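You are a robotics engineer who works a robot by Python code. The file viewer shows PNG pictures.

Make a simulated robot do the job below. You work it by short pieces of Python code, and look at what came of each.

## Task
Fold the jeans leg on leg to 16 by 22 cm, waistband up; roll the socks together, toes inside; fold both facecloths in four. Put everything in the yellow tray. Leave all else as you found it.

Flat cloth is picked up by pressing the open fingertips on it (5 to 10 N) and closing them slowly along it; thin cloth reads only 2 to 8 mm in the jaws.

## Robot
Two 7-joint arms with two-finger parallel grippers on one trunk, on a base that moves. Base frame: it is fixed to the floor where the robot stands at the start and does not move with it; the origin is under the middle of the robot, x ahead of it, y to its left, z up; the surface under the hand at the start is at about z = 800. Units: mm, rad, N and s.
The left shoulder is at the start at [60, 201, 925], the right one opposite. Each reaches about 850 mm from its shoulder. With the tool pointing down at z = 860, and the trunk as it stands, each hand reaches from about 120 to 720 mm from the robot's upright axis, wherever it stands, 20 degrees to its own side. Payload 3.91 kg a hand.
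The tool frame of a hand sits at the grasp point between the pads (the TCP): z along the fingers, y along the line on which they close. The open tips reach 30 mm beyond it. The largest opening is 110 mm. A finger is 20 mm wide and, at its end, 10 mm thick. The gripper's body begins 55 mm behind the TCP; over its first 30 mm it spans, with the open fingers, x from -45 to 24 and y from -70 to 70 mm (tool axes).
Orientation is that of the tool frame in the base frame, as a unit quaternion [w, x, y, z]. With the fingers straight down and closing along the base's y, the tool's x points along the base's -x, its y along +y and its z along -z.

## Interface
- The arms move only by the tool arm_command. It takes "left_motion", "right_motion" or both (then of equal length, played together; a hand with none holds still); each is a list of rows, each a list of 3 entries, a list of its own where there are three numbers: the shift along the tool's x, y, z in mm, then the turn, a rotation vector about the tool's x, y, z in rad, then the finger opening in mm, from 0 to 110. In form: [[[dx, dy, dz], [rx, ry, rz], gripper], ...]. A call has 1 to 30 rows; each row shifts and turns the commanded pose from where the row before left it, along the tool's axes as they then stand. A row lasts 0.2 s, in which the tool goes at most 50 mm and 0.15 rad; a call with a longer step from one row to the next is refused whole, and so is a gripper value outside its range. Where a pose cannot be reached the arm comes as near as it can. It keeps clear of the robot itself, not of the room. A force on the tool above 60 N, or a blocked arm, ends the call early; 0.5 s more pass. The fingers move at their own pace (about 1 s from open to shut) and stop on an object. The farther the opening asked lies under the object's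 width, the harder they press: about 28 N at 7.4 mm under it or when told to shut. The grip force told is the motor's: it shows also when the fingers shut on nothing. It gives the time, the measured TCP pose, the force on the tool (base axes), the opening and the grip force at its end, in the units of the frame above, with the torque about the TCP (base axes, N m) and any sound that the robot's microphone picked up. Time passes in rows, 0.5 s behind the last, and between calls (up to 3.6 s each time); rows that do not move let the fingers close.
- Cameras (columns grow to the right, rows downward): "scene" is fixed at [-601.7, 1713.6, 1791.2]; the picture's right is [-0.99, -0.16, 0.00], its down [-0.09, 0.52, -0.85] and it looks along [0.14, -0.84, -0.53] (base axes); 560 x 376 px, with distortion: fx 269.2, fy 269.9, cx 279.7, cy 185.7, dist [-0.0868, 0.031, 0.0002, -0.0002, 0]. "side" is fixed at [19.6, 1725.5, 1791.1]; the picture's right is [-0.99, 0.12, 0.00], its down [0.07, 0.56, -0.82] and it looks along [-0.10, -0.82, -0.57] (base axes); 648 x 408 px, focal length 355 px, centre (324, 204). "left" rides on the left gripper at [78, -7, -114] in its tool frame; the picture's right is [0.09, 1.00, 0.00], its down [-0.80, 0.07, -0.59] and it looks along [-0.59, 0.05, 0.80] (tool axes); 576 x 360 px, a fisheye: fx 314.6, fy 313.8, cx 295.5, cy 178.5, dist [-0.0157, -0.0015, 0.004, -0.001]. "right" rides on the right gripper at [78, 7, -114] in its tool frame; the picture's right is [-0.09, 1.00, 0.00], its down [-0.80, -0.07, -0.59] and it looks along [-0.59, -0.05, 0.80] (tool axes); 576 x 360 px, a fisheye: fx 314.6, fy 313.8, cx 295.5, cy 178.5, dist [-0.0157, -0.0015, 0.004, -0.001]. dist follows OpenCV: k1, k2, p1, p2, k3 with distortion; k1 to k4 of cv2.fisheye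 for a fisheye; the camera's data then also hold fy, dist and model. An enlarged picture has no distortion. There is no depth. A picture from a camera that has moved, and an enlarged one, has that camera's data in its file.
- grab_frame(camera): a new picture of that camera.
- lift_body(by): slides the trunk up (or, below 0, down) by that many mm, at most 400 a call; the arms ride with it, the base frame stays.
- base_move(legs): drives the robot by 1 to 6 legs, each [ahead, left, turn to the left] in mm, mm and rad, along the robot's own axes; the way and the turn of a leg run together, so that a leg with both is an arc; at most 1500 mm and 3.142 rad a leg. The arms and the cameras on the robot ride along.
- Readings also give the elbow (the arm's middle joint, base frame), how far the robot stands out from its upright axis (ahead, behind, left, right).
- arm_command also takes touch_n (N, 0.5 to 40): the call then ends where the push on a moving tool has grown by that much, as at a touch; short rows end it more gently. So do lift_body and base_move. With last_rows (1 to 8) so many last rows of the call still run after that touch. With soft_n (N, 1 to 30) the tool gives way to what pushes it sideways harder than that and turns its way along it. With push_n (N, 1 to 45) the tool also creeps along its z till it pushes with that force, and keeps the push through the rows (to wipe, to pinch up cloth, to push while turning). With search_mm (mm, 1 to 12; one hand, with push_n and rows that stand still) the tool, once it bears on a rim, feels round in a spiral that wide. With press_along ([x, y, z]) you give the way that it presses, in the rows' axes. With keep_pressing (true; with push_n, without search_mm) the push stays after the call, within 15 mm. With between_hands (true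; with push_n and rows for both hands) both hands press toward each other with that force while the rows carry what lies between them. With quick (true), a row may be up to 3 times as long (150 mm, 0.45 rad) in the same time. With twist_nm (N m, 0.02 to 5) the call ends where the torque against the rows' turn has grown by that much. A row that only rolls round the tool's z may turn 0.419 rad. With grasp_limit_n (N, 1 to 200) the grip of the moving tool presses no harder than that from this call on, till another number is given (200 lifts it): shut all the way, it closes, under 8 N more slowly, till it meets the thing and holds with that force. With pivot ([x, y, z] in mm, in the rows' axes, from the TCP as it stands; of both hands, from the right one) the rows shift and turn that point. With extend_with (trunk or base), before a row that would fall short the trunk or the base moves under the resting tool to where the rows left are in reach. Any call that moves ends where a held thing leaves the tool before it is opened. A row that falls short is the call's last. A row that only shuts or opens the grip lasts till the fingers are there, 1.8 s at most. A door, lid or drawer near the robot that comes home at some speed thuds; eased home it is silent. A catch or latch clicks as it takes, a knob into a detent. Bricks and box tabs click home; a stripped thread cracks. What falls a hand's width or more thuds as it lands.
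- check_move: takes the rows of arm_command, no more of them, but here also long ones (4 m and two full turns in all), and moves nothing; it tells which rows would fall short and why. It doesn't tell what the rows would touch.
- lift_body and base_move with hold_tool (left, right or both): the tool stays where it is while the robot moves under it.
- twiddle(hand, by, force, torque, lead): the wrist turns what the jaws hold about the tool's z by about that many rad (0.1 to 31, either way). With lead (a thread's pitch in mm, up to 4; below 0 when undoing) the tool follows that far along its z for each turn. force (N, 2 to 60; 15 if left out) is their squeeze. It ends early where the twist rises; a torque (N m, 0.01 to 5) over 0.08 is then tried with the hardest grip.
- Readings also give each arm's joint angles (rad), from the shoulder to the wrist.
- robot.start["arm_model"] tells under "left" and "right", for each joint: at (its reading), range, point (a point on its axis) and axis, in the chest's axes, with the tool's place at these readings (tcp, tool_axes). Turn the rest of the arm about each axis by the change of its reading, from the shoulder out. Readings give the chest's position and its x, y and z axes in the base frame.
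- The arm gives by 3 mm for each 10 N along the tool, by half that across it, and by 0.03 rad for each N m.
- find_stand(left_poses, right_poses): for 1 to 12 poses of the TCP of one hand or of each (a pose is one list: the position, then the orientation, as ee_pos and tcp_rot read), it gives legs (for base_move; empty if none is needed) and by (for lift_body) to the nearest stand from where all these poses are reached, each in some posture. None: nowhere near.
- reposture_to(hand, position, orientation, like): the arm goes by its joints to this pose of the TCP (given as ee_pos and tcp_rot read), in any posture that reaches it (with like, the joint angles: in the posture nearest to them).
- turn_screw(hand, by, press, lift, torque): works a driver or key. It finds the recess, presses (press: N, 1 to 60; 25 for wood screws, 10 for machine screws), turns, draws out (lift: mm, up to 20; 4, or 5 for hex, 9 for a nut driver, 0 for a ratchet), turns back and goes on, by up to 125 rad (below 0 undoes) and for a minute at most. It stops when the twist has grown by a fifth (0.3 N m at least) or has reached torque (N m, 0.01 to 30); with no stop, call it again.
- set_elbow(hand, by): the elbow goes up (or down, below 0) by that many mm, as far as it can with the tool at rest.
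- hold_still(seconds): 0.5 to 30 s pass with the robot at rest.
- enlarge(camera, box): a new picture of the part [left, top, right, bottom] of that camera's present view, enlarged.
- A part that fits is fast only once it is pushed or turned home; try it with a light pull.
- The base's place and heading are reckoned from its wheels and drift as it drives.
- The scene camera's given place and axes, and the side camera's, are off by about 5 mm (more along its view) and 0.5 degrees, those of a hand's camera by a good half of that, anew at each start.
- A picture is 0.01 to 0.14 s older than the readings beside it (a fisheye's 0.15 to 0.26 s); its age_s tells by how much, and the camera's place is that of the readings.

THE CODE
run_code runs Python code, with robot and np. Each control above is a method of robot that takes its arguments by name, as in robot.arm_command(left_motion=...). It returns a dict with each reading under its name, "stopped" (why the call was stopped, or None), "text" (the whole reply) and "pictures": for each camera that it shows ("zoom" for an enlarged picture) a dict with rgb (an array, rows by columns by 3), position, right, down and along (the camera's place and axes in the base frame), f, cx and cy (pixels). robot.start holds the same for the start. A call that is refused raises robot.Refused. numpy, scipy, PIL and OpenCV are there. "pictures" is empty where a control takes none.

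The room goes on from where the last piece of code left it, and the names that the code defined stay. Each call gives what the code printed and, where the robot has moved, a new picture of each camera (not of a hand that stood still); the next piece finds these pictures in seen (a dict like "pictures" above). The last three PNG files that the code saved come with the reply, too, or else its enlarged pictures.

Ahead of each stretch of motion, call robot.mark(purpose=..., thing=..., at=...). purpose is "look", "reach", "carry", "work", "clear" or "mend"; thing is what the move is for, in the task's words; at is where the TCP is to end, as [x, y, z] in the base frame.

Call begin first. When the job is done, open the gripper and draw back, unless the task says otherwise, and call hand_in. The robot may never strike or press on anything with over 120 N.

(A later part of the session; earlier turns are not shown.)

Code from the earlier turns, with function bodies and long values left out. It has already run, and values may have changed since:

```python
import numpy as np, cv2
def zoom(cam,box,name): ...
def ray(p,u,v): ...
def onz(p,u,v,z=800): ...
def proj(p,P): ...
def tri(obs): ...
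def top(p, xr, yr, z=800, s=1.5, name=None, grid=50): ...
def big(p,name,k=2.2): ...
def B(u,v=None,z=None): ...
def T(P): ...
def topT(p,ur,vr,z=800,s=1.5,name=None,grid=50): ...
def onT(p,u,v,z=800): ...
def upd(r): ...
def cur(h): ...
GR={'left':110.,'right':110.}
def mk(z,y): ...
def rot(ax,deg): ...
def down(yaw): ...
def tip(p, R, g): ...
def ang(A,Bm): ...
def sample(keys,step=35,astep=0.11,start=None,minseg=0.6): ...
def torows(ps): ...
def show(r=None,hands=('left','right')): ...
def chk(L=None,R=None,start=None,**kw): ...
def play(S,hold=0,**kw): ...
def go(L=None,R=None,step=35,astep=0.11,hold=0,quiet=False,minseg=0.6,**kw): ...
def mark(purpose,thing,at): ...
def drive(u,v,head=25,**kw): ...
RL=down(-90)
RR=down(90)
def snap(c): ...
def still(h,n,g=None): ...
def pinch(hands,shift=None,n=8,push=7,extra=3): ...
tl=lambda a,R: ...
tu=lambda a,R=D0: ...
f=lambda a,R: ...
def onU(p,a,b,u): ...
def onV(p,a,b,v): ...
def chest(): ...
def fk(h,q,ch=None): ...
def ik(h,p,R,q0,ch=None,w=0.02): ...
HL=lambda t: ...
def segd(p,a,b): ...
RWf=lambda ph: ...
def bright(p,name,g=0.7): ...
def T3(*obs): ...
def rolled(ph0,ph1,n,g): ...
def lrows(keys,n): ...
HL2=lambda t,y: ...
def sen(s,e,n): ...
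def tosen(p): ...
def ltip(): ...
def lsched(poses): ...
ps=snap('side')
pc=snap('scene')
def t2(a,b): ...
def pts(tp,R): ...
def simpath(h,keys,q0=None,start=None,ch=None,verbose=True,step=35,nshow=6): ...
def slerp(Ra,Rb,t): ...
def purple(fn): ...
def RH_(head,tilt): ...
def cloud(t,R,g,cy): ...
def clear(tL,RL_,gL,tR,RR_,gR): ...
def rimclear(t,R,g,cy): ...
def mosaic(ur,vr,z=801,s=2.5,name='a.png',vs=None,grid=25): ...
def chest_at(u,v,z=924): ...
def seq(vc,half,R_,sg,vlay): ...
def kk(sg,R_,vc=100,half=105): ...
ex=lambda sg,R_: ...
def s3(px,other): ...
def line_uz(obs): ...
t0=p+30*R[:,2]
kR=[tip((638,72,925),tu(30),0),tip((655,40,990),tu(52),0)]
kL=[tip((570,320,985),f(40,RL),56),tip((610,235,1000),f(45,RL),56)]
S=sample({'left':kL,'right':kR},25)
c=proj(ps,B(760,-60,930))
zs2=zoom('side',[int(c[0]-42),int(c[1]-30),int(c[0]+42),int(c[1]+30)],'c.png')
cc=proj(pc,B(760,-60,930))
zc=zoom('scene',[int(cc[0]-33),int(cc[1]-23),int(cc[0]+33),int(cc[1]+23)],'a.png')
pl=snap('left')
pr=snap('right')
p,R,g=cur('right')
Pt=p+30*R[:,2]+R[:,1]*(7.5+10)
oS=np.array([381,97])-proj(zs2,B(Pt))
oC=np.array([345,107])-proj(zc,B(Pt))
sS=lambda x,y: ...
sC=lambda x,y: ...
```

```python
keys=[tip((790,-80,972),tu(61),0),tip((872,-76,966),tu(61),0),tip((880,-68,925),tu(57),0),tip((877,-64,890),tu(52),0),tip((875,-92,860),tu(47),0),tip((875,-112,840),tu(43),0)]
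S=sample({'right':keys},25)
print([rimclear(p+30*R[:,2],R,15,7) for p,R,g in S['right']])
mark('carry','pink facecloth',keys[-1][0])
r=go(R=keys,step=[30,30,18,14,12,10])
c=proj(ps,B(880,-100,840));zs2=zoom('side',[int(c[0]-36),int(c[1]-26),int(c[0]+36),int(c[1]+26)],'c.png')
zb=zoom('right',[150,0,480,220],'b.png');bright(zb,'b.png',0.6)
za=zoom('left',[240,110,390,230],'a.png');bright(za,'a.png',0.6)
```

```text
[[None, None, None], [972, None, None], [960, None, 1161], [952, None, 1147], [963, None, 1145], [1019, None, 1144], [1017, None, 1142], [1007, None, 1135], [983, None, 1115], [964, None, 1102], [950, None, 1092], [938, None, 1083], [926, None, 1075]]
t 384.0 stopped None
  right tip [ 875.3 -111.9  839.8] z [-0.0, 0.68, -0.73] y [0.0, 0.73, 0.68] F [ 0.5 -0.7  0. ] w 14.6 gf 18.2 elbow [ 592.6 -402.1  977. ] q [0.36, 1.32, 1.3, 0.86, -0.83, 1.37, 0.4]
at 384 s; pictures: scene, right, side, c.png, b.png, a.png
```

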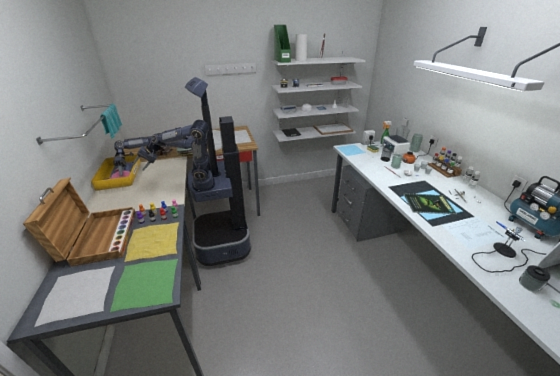

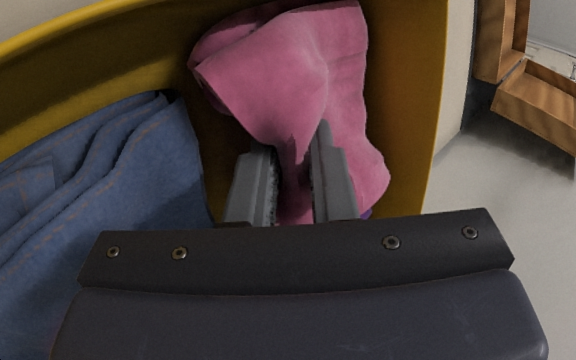

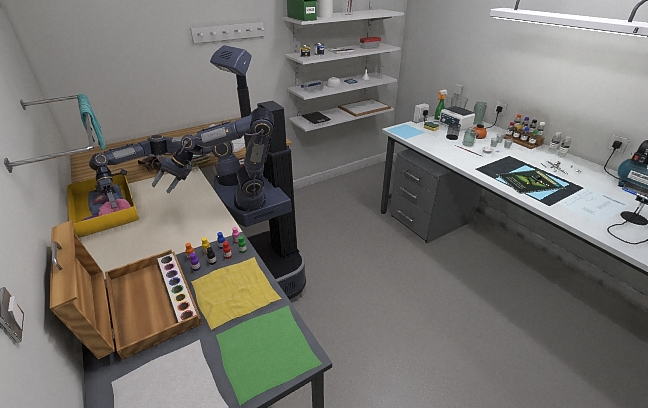

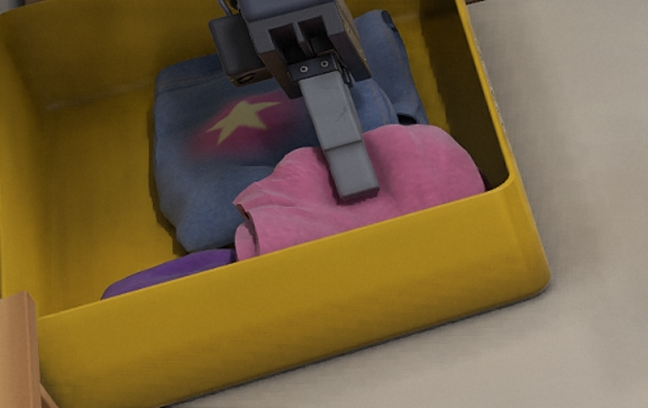

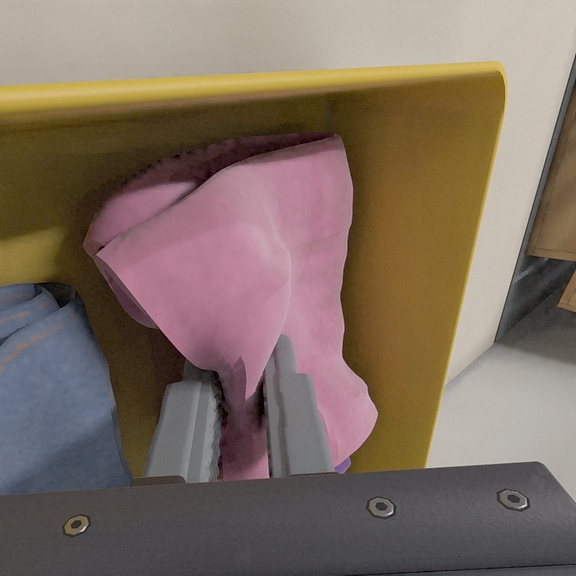

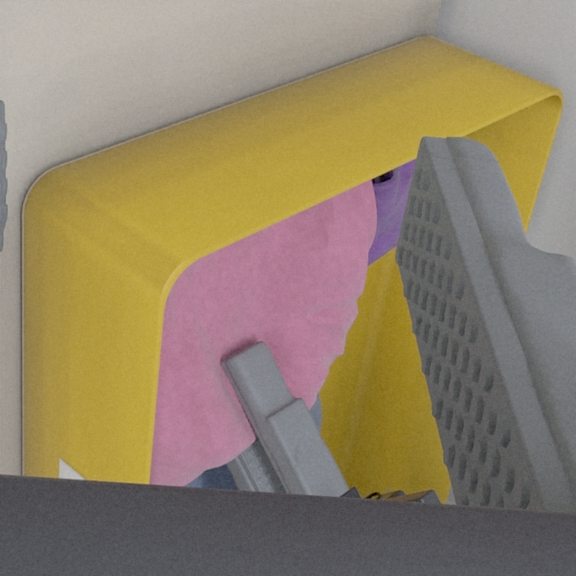

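```python
keys=[tip((875,-114,841),tu(4),0),tip((875,-124,842),tu(2),36),tip((875,-136,844),tu(2),58),tip((872,-150,868),tu(14),58)]
mark('clear','pink facecloth',keys[-1][0])
r=go(R=keys,step=[10,8,8,14],minseg=1.5)
zs2=zoom('side',[int(c[0]-36),int(c[1]-26),int(c[0]+36),int(c[1]+26)],'c.png')
zb=zoom('right',[170,0,480,220],'b.png');bright(zb,'b.png',0.6)
za=zoom('left',[240,110,390,230],'a.png');bright(za,'a.png',0.6)
```

```text
t 386.9 stopped None
  right tip [ 871.3 -150.3  867.9] z [0.0, 0.24, -0.97] y [-0.0, 0.97, 0.24] F [ 0.3 -0.6 -0.2] w 57.8 gf 0.1 elbow [ 594.7 -347.9 1052. ] q [0.13, 1.16, 1.05, 0.75, -1.02, 1.6, 0.49]
at 387 s; pictures: scene, right, side, c.png, b.png, a.png
```

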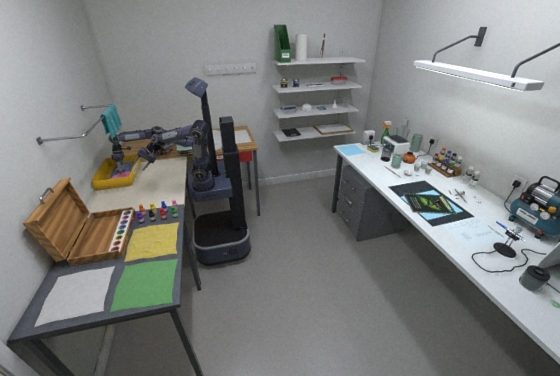

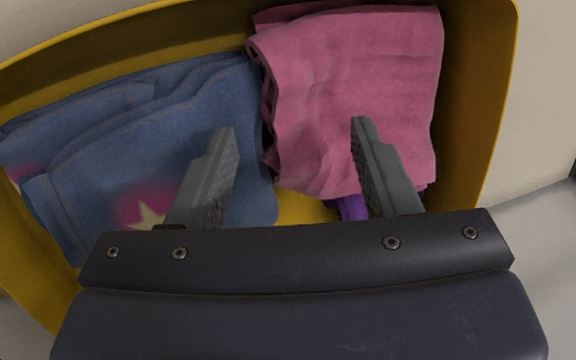

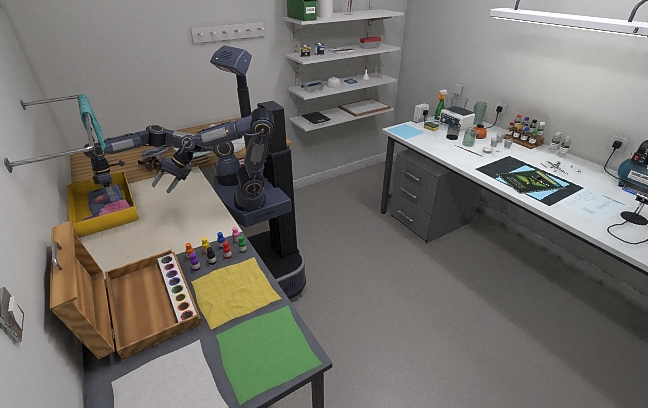

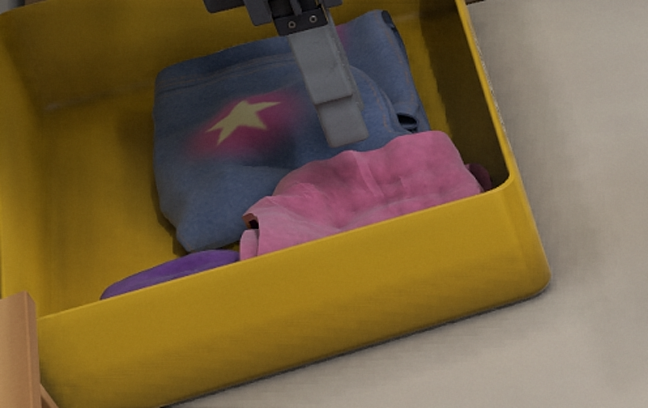

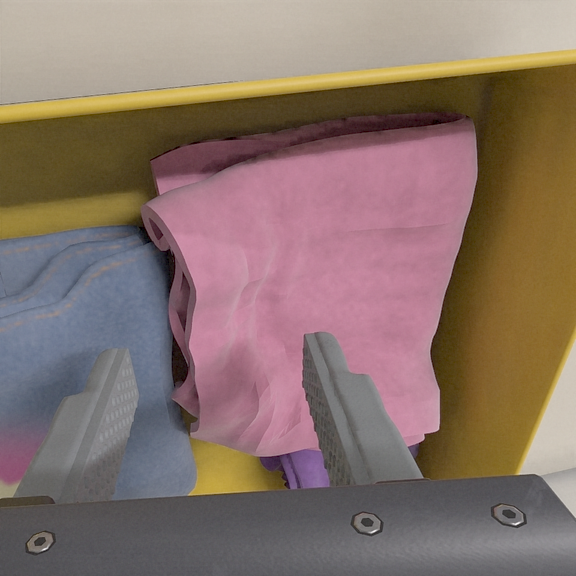

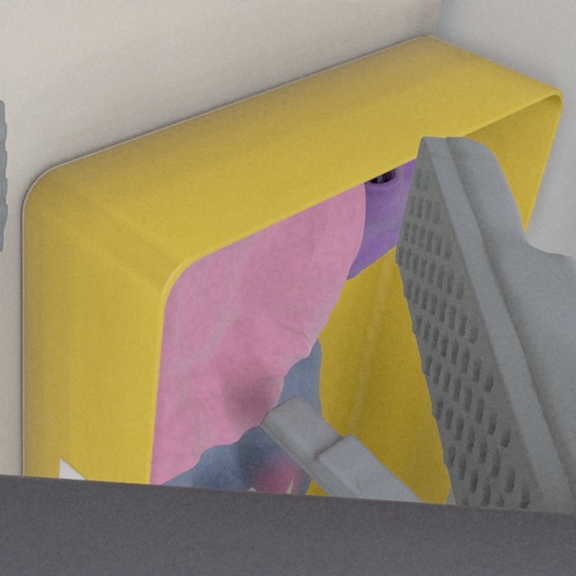

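```python
kR=[tip((835,-175,905),f(30,down(25)),58),tip((765,-230,945),f(42,down(60)),58),tip((700,-285,1010),f(45,RR),58)]
kL=[tip((684,70,1000),f(45,RL),58),tip((692,-10,1005),f(45,RL),58),tip((700,-70,1010),f(45,RL),58)]
S=sample({'left':kL,'right':kR})
print([rimclear(p+30*R[:,2],R,58,7) for p,R,g in S['right']])
print([clear(p+30*R[:,2],R,g,p2+30*R2[:,2],R2,g2)[0] for (p,R,g),(p2,R2,g2) in zip(S['left'],S['right'])])
chk(L=kL,R=kR);
```

```text
[[994, None, 1150], [995, None, 1155], [996, None, 1161], [988, None, 1167], [961, None, 1168], [960, None, 1172], [935, None, 1129], [918, None, 1087], [909, None, 1078], [899, None, 1085], [907, None, 1071], [951, None, 1054], [947, None, 982], [960, None, None], [None, None, None], [None, None, None], [None, None, None], [None, None, None], [None, None, None]]
[251, 238, 226, 214, 203, 191, 174, 153, 138, 126, 119, 115, 108, 104, 103, 106, 111, 117, 125]
18 rows: every row is in reach
at 387 s; pictures: scene, side
```

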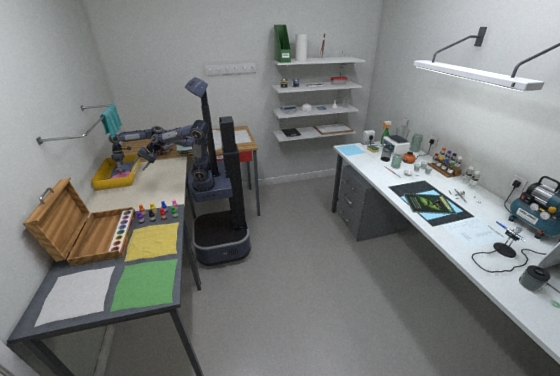

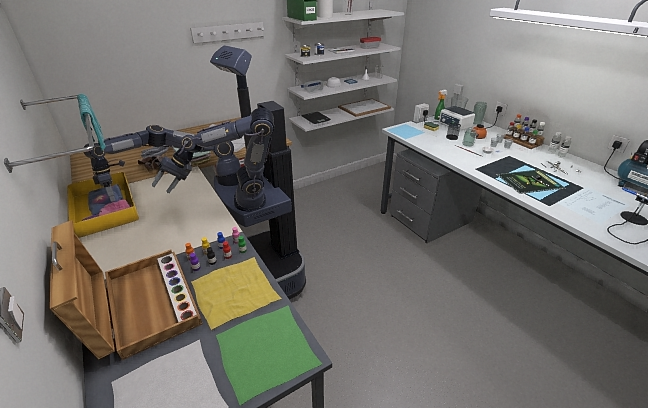

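```python
kR=[tip((862,-170,884),f(32,down(15)),58),tip((770,-230,940),f(43,down(55)),58),tip((700,-285,1010),f(45,RR),58)]
S=sample({'left':kL,'right':kR})
print([rimclear(p+30*R[:,2],R,58,7) for p,R,g in S['right']])
mark('reach','teal facecloth',(778,-180,1370))
r=go(L=kL,R=kR)
r=upd(robot.lift_body(by=200))
kL=[tip((728,-76,1305),f(42,RL),60),tip((790,-82,1345),f(32,RL),62)]
kR=[tip((728,-285,1305),f(42,RR),60),tip((790,-285,1345),f(32,RR),62)]
chk(L=kL,R=kR)
r=go(L=kL,R=kR)
pl=snap('left');pr=snap('right')
big(pl,'l.png',2);big(pr,'r.png',2)
zs=zoom('side',[65,65,135,165],'a.png')
```

```text
[[994, None, 1150], [990, None, 1151], [987, None, 1154], [985, None, 1156], [971, None, 1154], [951, None, 1153], [937, None, 1107], [939, None, 1087], [918, None, 1071], [899, None, 1065], [892, None, 1061], [902, None, 1050], [943, None, 979], [949, None, 969], [970, None, None], [None, None, None], [None, None, None], [None, None, None], [None, None, None], [None, None, None]]
t 391.8 stopped None
  left tip [ 700.2  -71.  1009.7] z [0.71, 0.0, -0.71] y [0.71, -0.0, 0.71] F [ 0.6 -1.1 -0.2] w 58.8 gf 0.1 elbow [ 393.6  198.2 1256. ] q [-0.48, 0.35, 0.46, 1.82, -1.18, 1.05, -0.16]
  right tip [ 700.3 -284.9 1010.8] z [0.71, 0.0, -0.71] y [-0.71, 0.0, -0.71] F [-0.3 -0.5 -0.2] w 57.8 gf 0.1 elbow [ 294.2 -485.9 1194. ] q [1.5, 0.37, 2.04, 2.04, -1.21, 0.95, -0.66]
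6 rows: every row is in reach
t 397.2 stopped None
  left tip [ 791.2  -82.  1345.1] z [0.53, 0.0, -0.85] y [0.85, 0.0, 0.53] F [ 0.9 -1.   0. ] w 61.8 gf 0.1 elbow [ 469.7  131.8 1425. ] q [-0.53, 0.66, 0.49, 0.83, -0.94, 1.57, -0.82]
  right tip [ 791.9 -284.8 1344.1] z [0.53, -0.0, -0.85] y [-0.85, -0.0, -0.53] F [-0.3 -0.5 -0.1] w 60.8 gf 0.1 elbow [ 424.9 -423.2 1403. ] q [0.41, 0.46, 1.23, 1.1, -1.04, 1.55, -1.1]
at 397 s; pictures: scene, right, left, side, l.png, r.png, a.png
```

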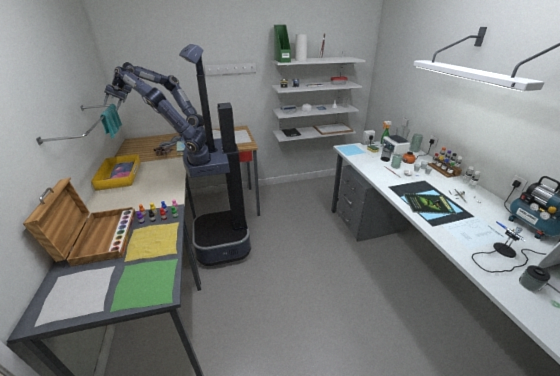

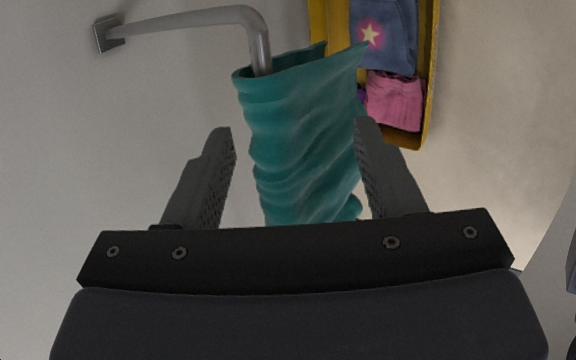

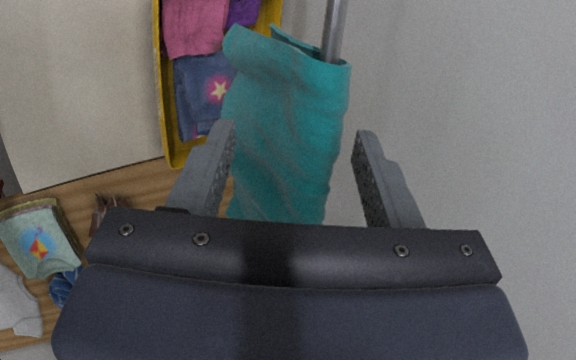

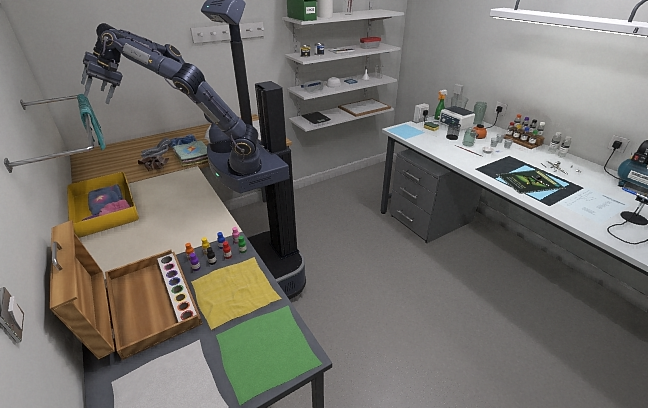

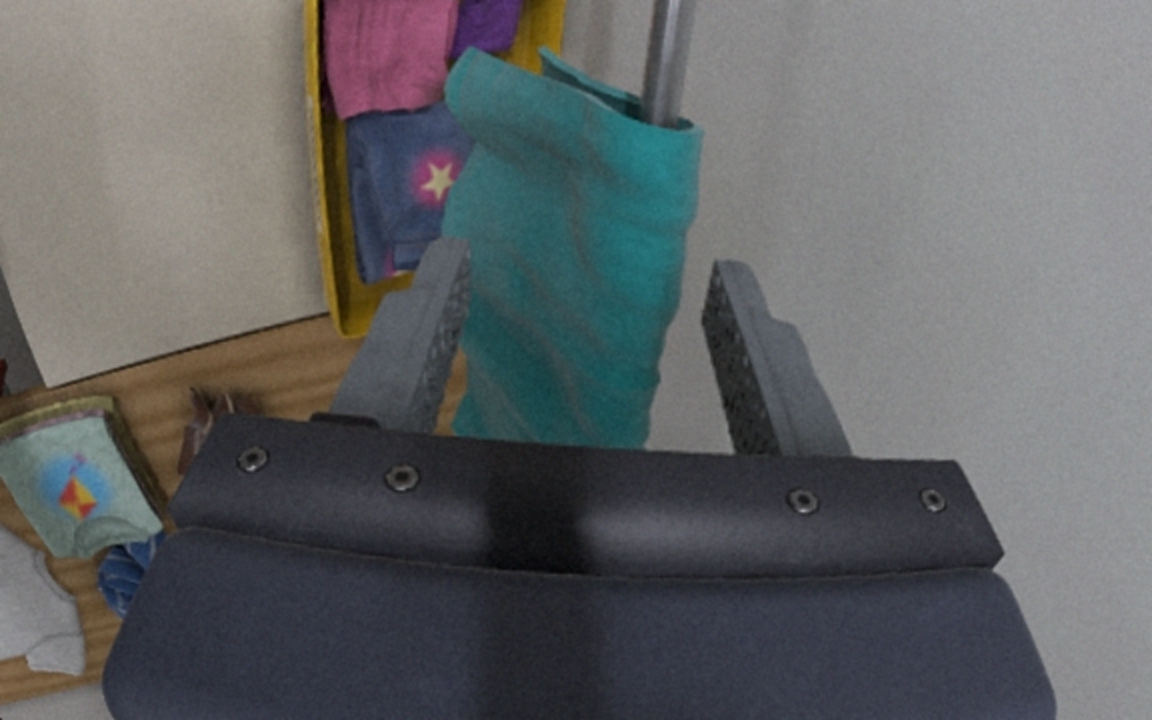

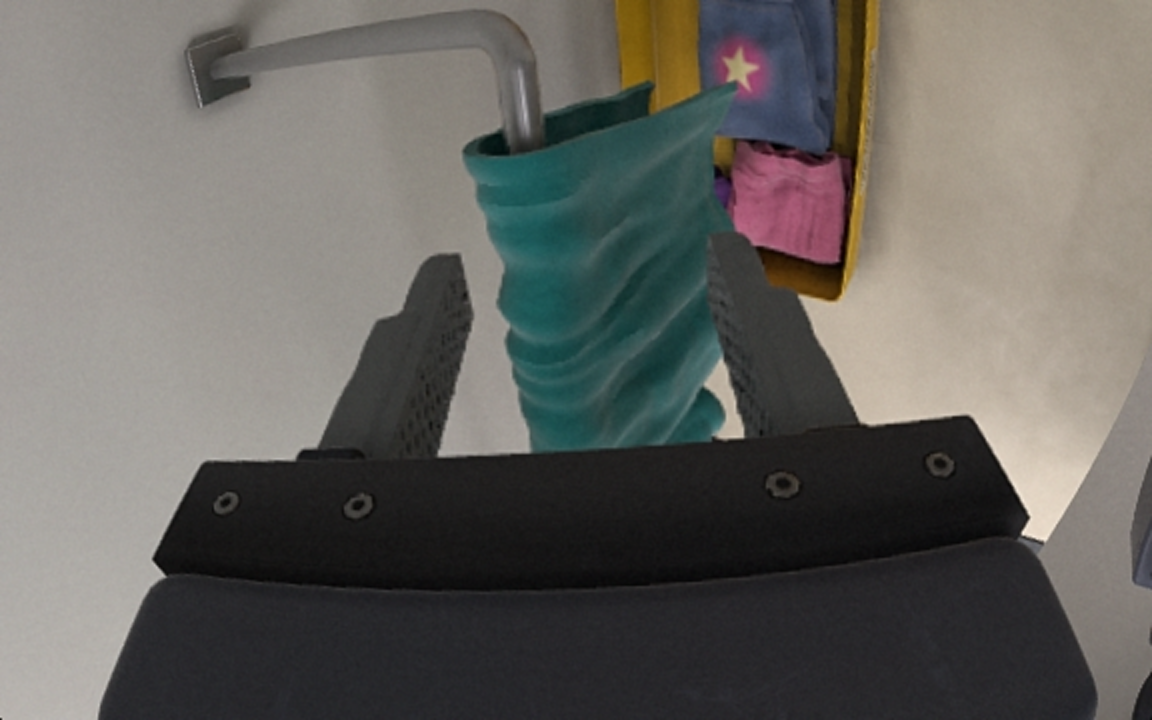

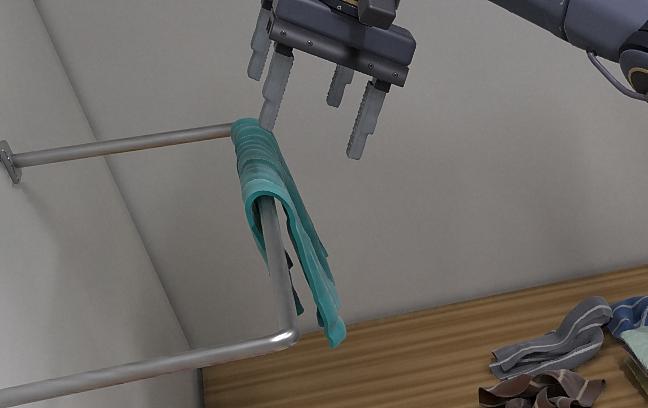

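```python
h2=lambda x,y:(x/2-.25,y/2-.25)
print('railL',onT(pl,*h2(661,110),1300),onT(pl,*h2(674,4),1300),'railR',onT(pr,*h2(524,135),1300))
print('ends',onT(pl,*h2(685,125),1315),onT(pr,*h2(485,153),1315))
p,R,g=cur('left');Pt=p+30*R[:,2]-R[:,1]*(g/2+5);Pf=p+30*R[:,2]+R[:,1]*(g/2+5)
oS=np.array([353,157])-proj(zs,B(Pt));print(oS,np.array([266,128])-proj(zs,B(Pf)))
sS=lambda x,y:(zs,x-oS[0],y-oS[1])
print('FL',T3(sS(333,347),(pl,*h2(471,47))),'RL',T3(sS(299,315),(pl,*h2(541,47))),'Ltop',T3(sS(265,192),(pl,*h2(690,125))))
for v in (-305,-312,-320): print(v,'FR',onV(pr,*h2(736,82),v),'RR',onV(pr,*h2(652,82),v))
```

```text
railL [ 842.2  -53.4 1300. ] [ 841.9  -16.4 1300. ] railR [ 845.  -305.1 1300. ]
ends [ 840.4  -54.3 1315. ] [ 850.2 -303.1 1315. ]
[19.2  4.8] [19.8  4.8]
FL ([834.0, -54.0, 1154.0], [0.9, 0.9]) RL ([852.0, -49.0, 1195.0], [0.1, 0.1]) Ltop ([841.0, -54.0, 1316.0], [1.0, 1.0])
-305 FR [ 807.5 -305.  1194.6] RR [ 842.6 -305.  1208.8]
-312 FR [ 795.6 -312.  1227.5] RR [ 826.3 -312.  1240. ]
-320 FR [ 781.9 -320.  1265.2] RR [ 807.8 -320.  1275.7]
at 397 s; pictures: none, as the robot has not moved
```

```python
cc=proj(pc,B(835,-150,1280));zc=zoom('scene',[int(cc[0]-22),int(cc[1]-24),int(cc[0]+26),int(cc[1]+22)],'c.png')
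print(proj(zc,B(Pt)),proj(zc,B(Pf)))
zb=zoom('right',[215,10,395,130],'b.png');bright(zb,'b.png',0.6)
```

```text
[327.2 160.8] [225.1 118.1]
at 397 s; pictures: c.png, b.png
```

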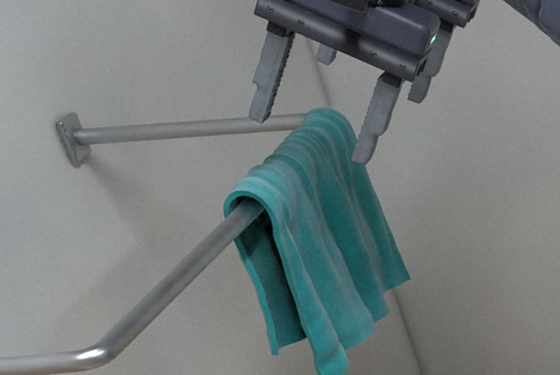

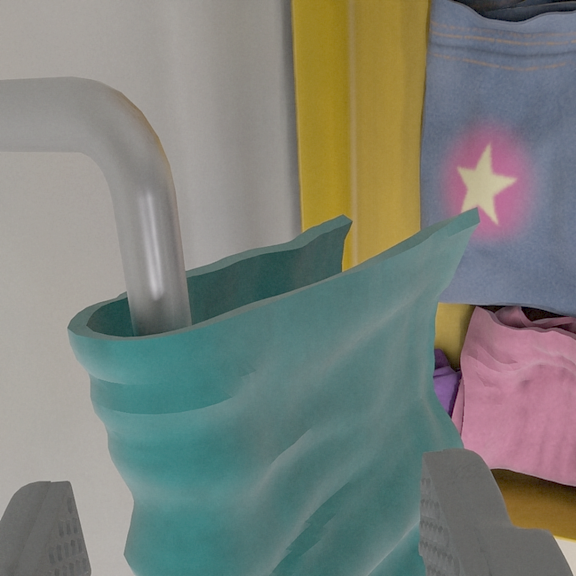

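```python
oC=np.array([360,163])-proj(zc,B(Pt));print(oC)
sC=lambda x,y:(zc,x-oC[0],y-oC[1])
print('RL',T3(sC(276,356),(pl,*h2(541,47))),T3(sC(276,356),sS(299,315),(pl,*h2(541,47))))
print('FR',T3(sC(410,279),(zb,480,212)),T3(sC(410,279),sS(327,256),(zb,480,212)))
zc2=zoom('scene',[int(cc[0]-22),int(cc[1]-14),int(cc[0]+26),int(cc[1]+32)],'c.png')
```

```text
[32.8  2.2]
RL ([858.0, -51.0, 1184.0], [0.3, 0.3]) ([855.0, -49.0, 1190.0], [5.8, 5.5, 0.6])
FR ([817.0, -297.0, 1165.0], [0.8, 0.8]) ([819.0, -297.0, 1163.0], [1.4, 2.1, 1.6])
at 397 s; pictures: c.png
```

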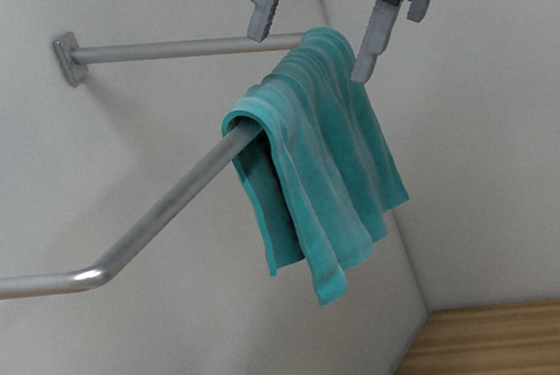

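```python
RLr=f(46,RL);RRr=f(30,RR)
kL=[tip((821,-79,1322),f(44,RL),62),tip((848,-78,1296),RLr,62)]
kR=[tip((829,-281,1324),RRr,60),tip((846,-279,1293.5),RRr,58)]
mark('reach','teal facecloth',(830,-178,1319))
r=go(L=kL,R=kR,step=[20,14],hold=1)
mark('work','teal facecloth',(820,-178,1336))
r=upd(robot.arm_command(left_motion=still('left',2,0),right_motion=still('right',2,0),grasp_limit_n=8));GR['left']=GR['right']=0.;show(r)
za=zoom('left',[170,30,430,220],'a.png');zb=zoom('right',[160,30,420,220],'b.png')
```

```text
t 399.6 stopped None
  left tip [ 845.7  -77.8 1297.2] z [0.72, -0.0, -0.7] y [0.7, 0.0, 0.72] F [ 1.1 -0.9 -0.2] w 61.8 gf 0.0 elbow [ 466.9  154.1 1427. ] q [-0.45, 0.62, 0.42, 1.14, -1.1, 1.16, -0.63]
  right tip [ 843.8 -278.2 1295.2] z [0.5, 0.0, -0.86] y [-0.86, -0.0, -0.5] F [-0.2 -0.6  0. ] w 57.8 gf 0.2 elbow [ 472.2 -416.6 1376. ] q [0.33, 0.62, 1.16, 1.03, -1.13, 1.51, -1.11]
t 403.2 stopped None
  left tip [ 846.5  -78.  1297.1] z [0.72, 0.0, -0.69] y [0.69, 0.0, 0.72] F [ 2.6 -0.4  2.4] w 19.7 gf 5.0 elbow [ 466.5  153.2 1427. ] q [-0.45, 0.62, 0.41, 1.15, -1.1, 1.16, -0.63]
  right tip [ 845.  -278.4 1295.1] z [0.5, -0.0, -0.87] y [-0.87, -0.0, -0.5] F [1.9 0.1 0.8] w 19.8 gf 5.8 elbow [ 473.5 -416.1 1376. ] q [0.32, 0.62, 1.15, 1.03, -1.13, 1.51, -1.11]
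at 403 s; pictures: scene, right, left, side, a.png, b.png
```

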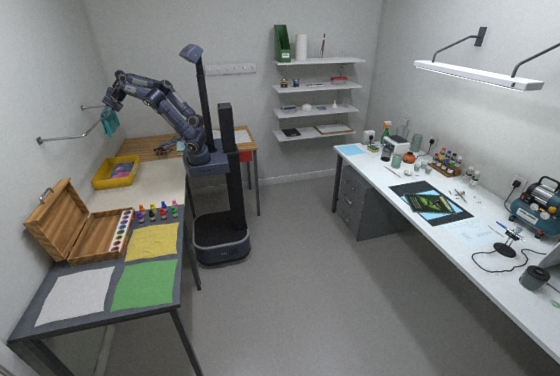

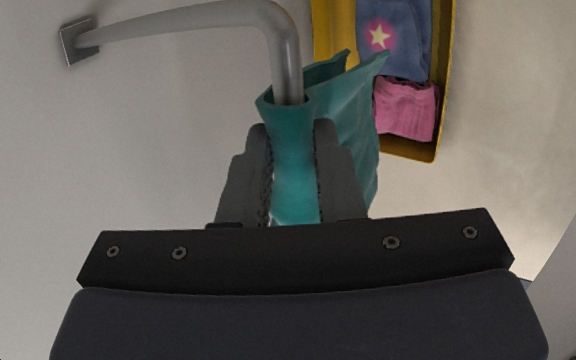

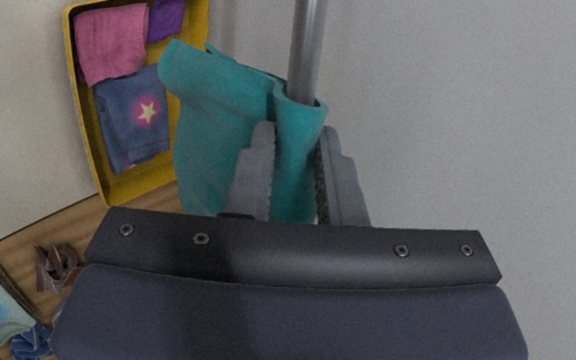

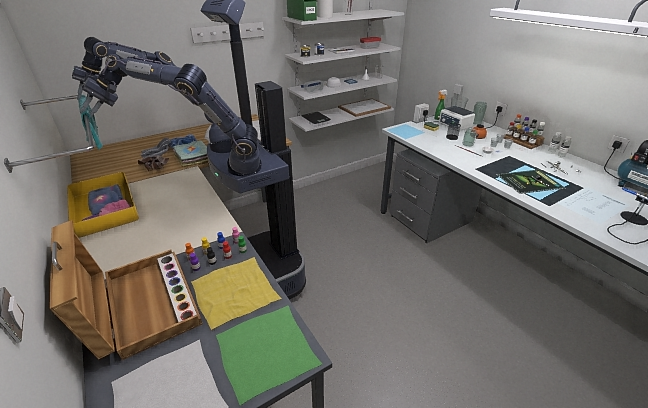

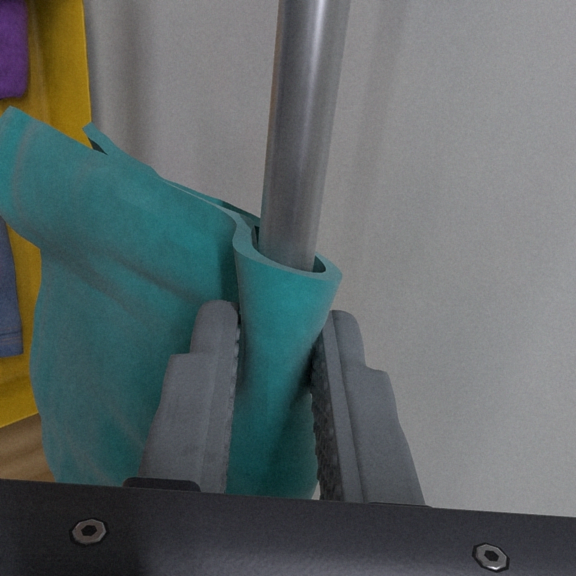

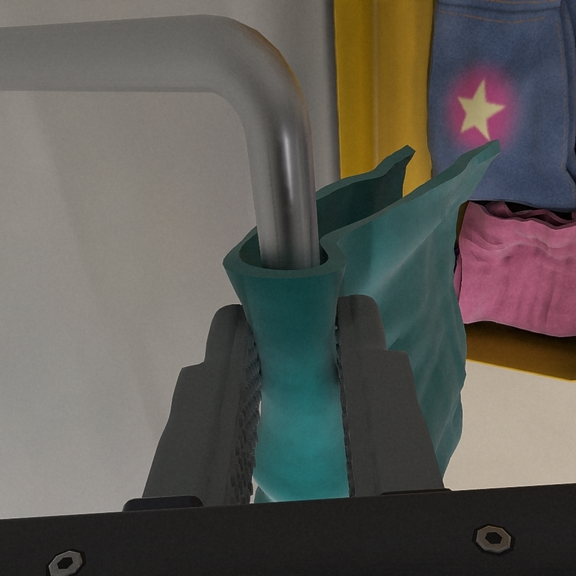

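```python
rowsL=[[[0,0.5,0],[0,0,0],0.]]+[[[0,0,-2.5],[0,0,0],0.]]*8+[[[0,0,0],[0,0,0],0.]]*2
rowsR=[[[0,-0.3,0],[0,0,0],0.]]+[[[0,0,-2.5],[0,0,0],0.]]*8+[[[0,0,0],[0,0,0],0.]]*2
r=upd(robot.arm_command(left_motion=rowsL,right_motion=rowsR,grasp_limit_n=14));show(r)
ok=all(3<r[h+'_gripper_width']<12 for h in ('left','right'))
if ok:
    kL=[tip((788,-77,1362),f(42,RL),0),tip((722,-55,1385),f(40,RL),0),tip((690,0,1350),f(38,RL),0)]
    kR=[tip((788,-280,1362),f(33,RR),0),tip((722,-261,1385),f(38,RR),0),tip((690,-209,1350),f(38,RR),0)]
    chk(L=kL,R=kR)
    mark('carry','teal facecloth',(672,-105,1374))
    r=go(L=kL,R=kR,step=20,grasp_limit_n=200)
c=proj(ps,B(690,-100,1290));zs2=zoom('side',[int(c[0]-45),int(c[1]-35),int(c[0]+45),int(c[1]+35)],'c.png')
cc=proj(pc,B(690,-100,1290));zc=zoom('scene',[int(cc[0]-33),int(cc[1]-26),int(cc[0]+33),int(cc[1]+26)],'b.png')
```

```text
t 405.7 stopped None
  left tip [ 831.6  -78.3 1311.3] z [0.72, -0.0, -0.7] y [0.7, 0.0, 0.72] F [ 1.  -0.9 -0.5] w 5.3 gf 13.3 elbow [ 457.9  156.1 1432. ] q [-0.46, 0.59, 0.42, 1.15, -1.08, 1.19, -0.64]
  right tip [ 834.7 -278.7 1312.5] z [0.5, 0.0, -0.87] y [-0.87, 0.0, -0.5] F [-0.  -0.5  0. ] w 5.8 gf 14.0 elbow [ 468.5 -412.7 1382. ] q [0.3, 0.6, 1.15, 1.0, -1.12, 1.55, -1.13]
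7 rows: every row is in reach
t 408.5 stopped None
  left tip [ 690.6    0.8 1348.5] z [0.62, -0.01, -0.79] y [0.79, -0.0, 0.62] F [ 0.8 -1.1 -0.2] w 4.7 gf 27.8 elbow [ 347.1  233.2 1459. ] q [-0.38, 0.18, 0.51, 1.44, -0.81, 1.36, -0.72]
  right tip [ 690.1 -207.8 1348.7] z [0.61, -0.0, -0.79] y [-0.79, 0.0, -0.61] F [ 0.2 -0.8  0.4] w 4.9 gf 27.9 elbow [ 315.6 -399.8 1447. ] q [0.69, 0.11, 1.45, 1.51, -0.8, 1.34, -0.88]
at 409 s; pictures: scene, right, left, side, c.png, b.png
```

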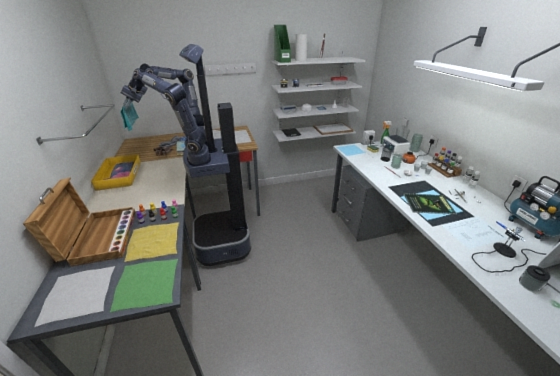

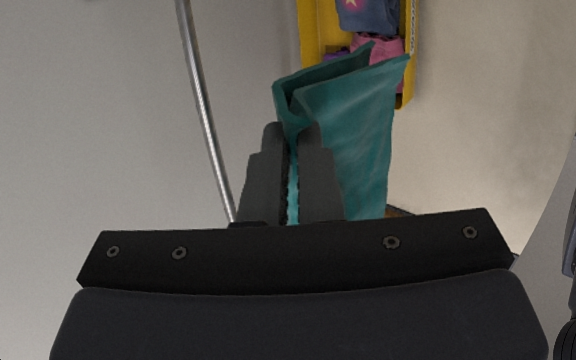

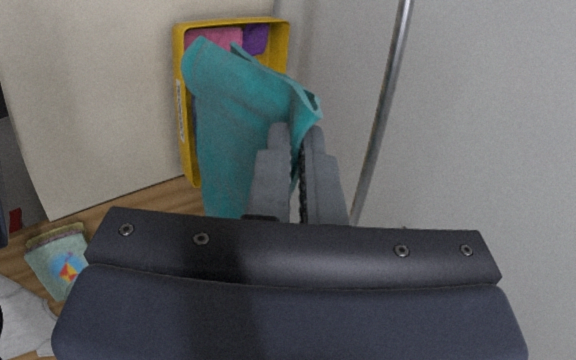

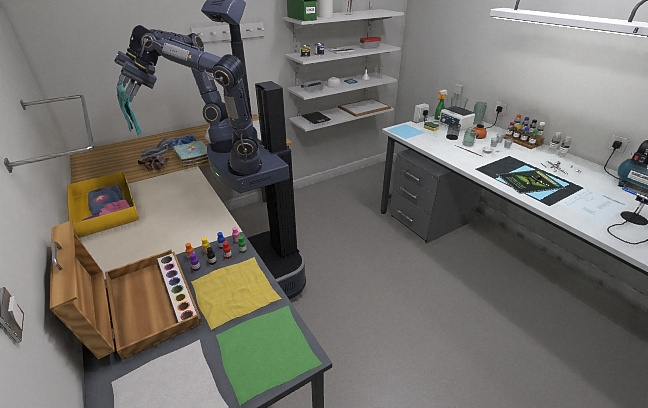

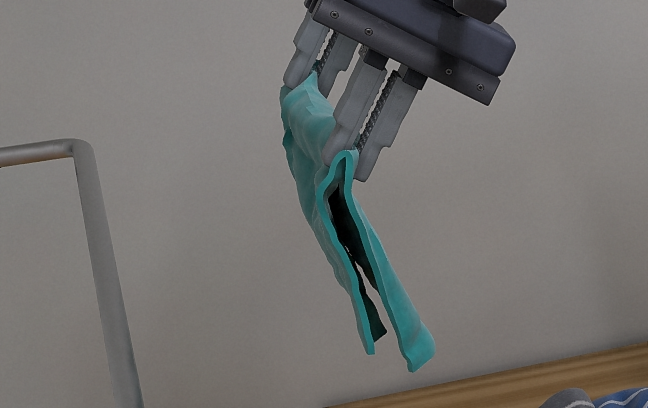

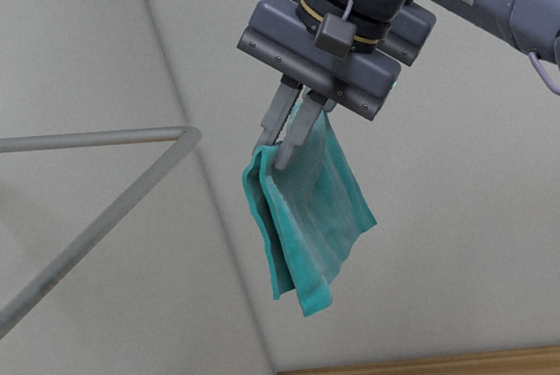

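```python
mark('carry','teal facecloth',(600,-58,840))
r=upd(robot.lift_body(by=-200))
path=[(728,1040,36,30),(752,962,34,2),(748,936,35,0),(714,918,37,0),(668,868,41,0),(628,824,44,0),(619,819,45,0)]
kL=[tip((u,50-d,z),f(a,RL),0) for u,z,a,d in path];kR=[tip((u,-166-d,z),f(a,RR),0) for u,z,a,d in path]
rr=chk(L=kL,R=kR)
if 'every row' in rr['text']:
    r=go(L=kL,R=kR,step=[32,22,16,16,18,18,12])
c=proj(ps,B(680,-60,820));zs2=zoom('side',[int(c[0]-44),int(c[1]-32),int(c[0]+44),int(c[1]+32)],'c.png')
cc=proj(pc,B(680,-60,820));zc=zoom('scene',[int(cc[0]-33),int(cc[1]-24),int(cc[0]+33),int(cc[1]+24)],'b.png')
```

```text
13 rows: every row is in reach
t 416.7 stopped None
  left tip [619.4  49.6 818.2] z [0.71, 0.0, -0.71] y [0.71, 0.0, 0.71] F [ 0.9 -1.   0. ] w 4.7 gf 27.8 elbow [ 409.4  213.  1247. ] q [-0.3, 0.38, 0.28, 2.55, -2.03, 0.81, 0.76]
  right tip [ 620.7 -166.8  817.8] z [0.71, 0.0, -0.71] y [-0.71, 0.0, -0.71] F [-0.  -0.5 -0.2] w 4.9 gf 27.9 elbow [ 468.7 -405.  1186. ] q [0.26, 0.59, 0.94, 2.53, -1.99, 1.13, 0.58]
at 417 s; pictures: scene, right, left, side, c.png, b.png
```

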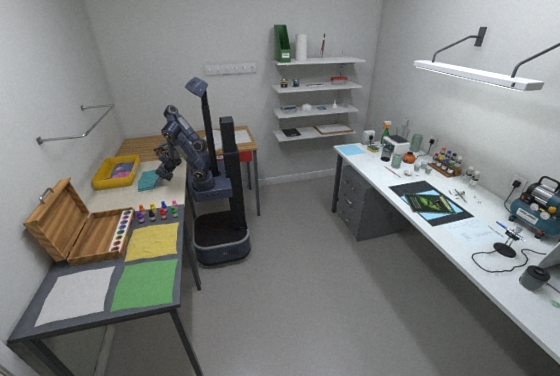

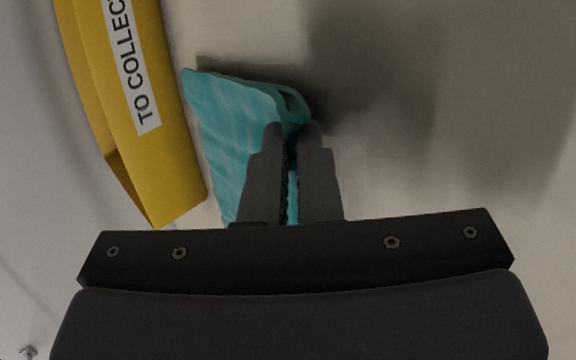

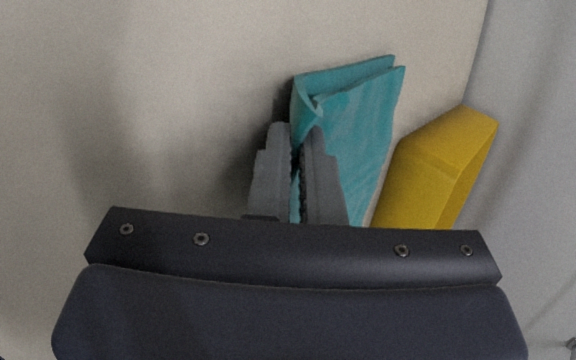

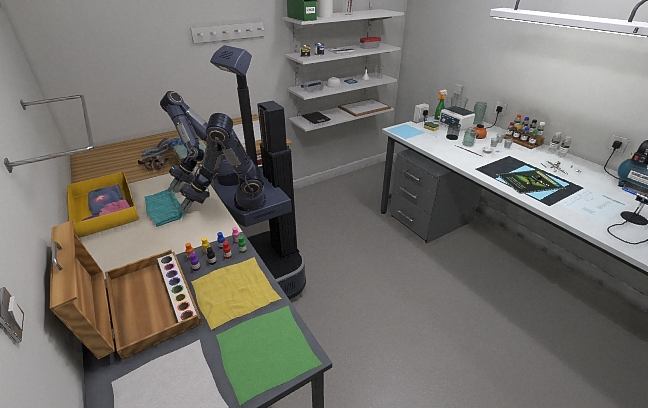

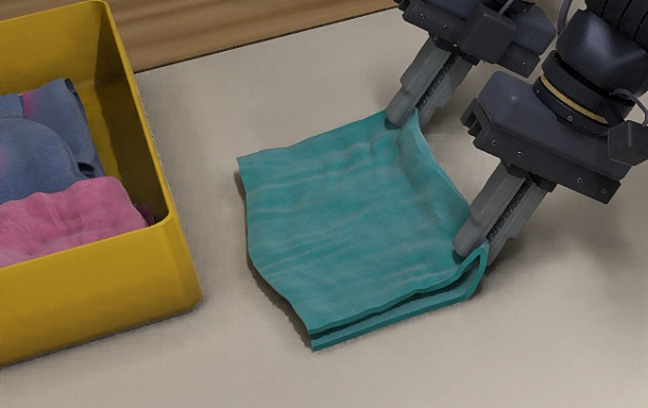

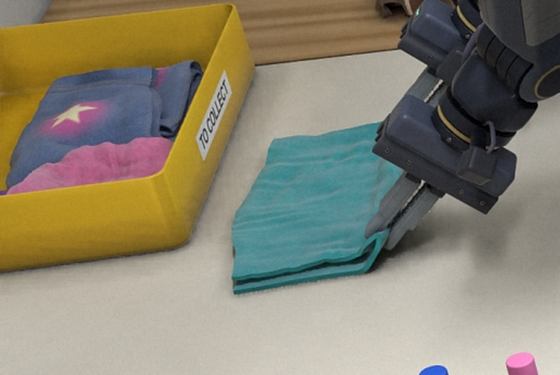

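```python
path=[(617,823,44,19),(598,838,39,22),(592,880,30,30)]
kL=[tip((u,50,z),f(a,RL),g) for u,z,a,g in path];kR=[tip((u,-166,z),f(a,RR),g) for u,z,a,g in path]
mark('clear','teal facecloth',(577,-58,906))
r=go(L=kL,R=kR,step=[8,12,22],minseg=1)
zs2=zoom('side',[int(c[0]-44),int(c[1]-32),int(c[0]+44),int(c[1]+32)],'c.png')
mosaic((550,810),(-240,120),z=810,s=2.5,name='a.png')
```

```text
t 419.0 stopped None
  left tip [592.6  49.9 880. ] z [0.5, 0.01, -0.86] y [0.86, 0.0, 0.5] F [ 0.7 -0.8 -0.3] w 29.8 gf 0.1 elbow [ 311.7  249.7 1259. ] q [-0.3, 0.06, 0.34, 2.35, -1.0, 0.73, -0.25]
  right tip [ 591.4 -166.1  879.4] z [0.5, -0.01, -0.86] y [-0.87, 0.0, -0.5] F [ 0.2 -0.8  0.1] w 29.9 gf 0.0 elbow [ 357.  -410.3 1235. ] q [0.49, 0.24, 1.25, 2.34, -1.16, 0.93, -0.09]
at 419 s; pictures: scene, right, left, side, c.png, a.png
```

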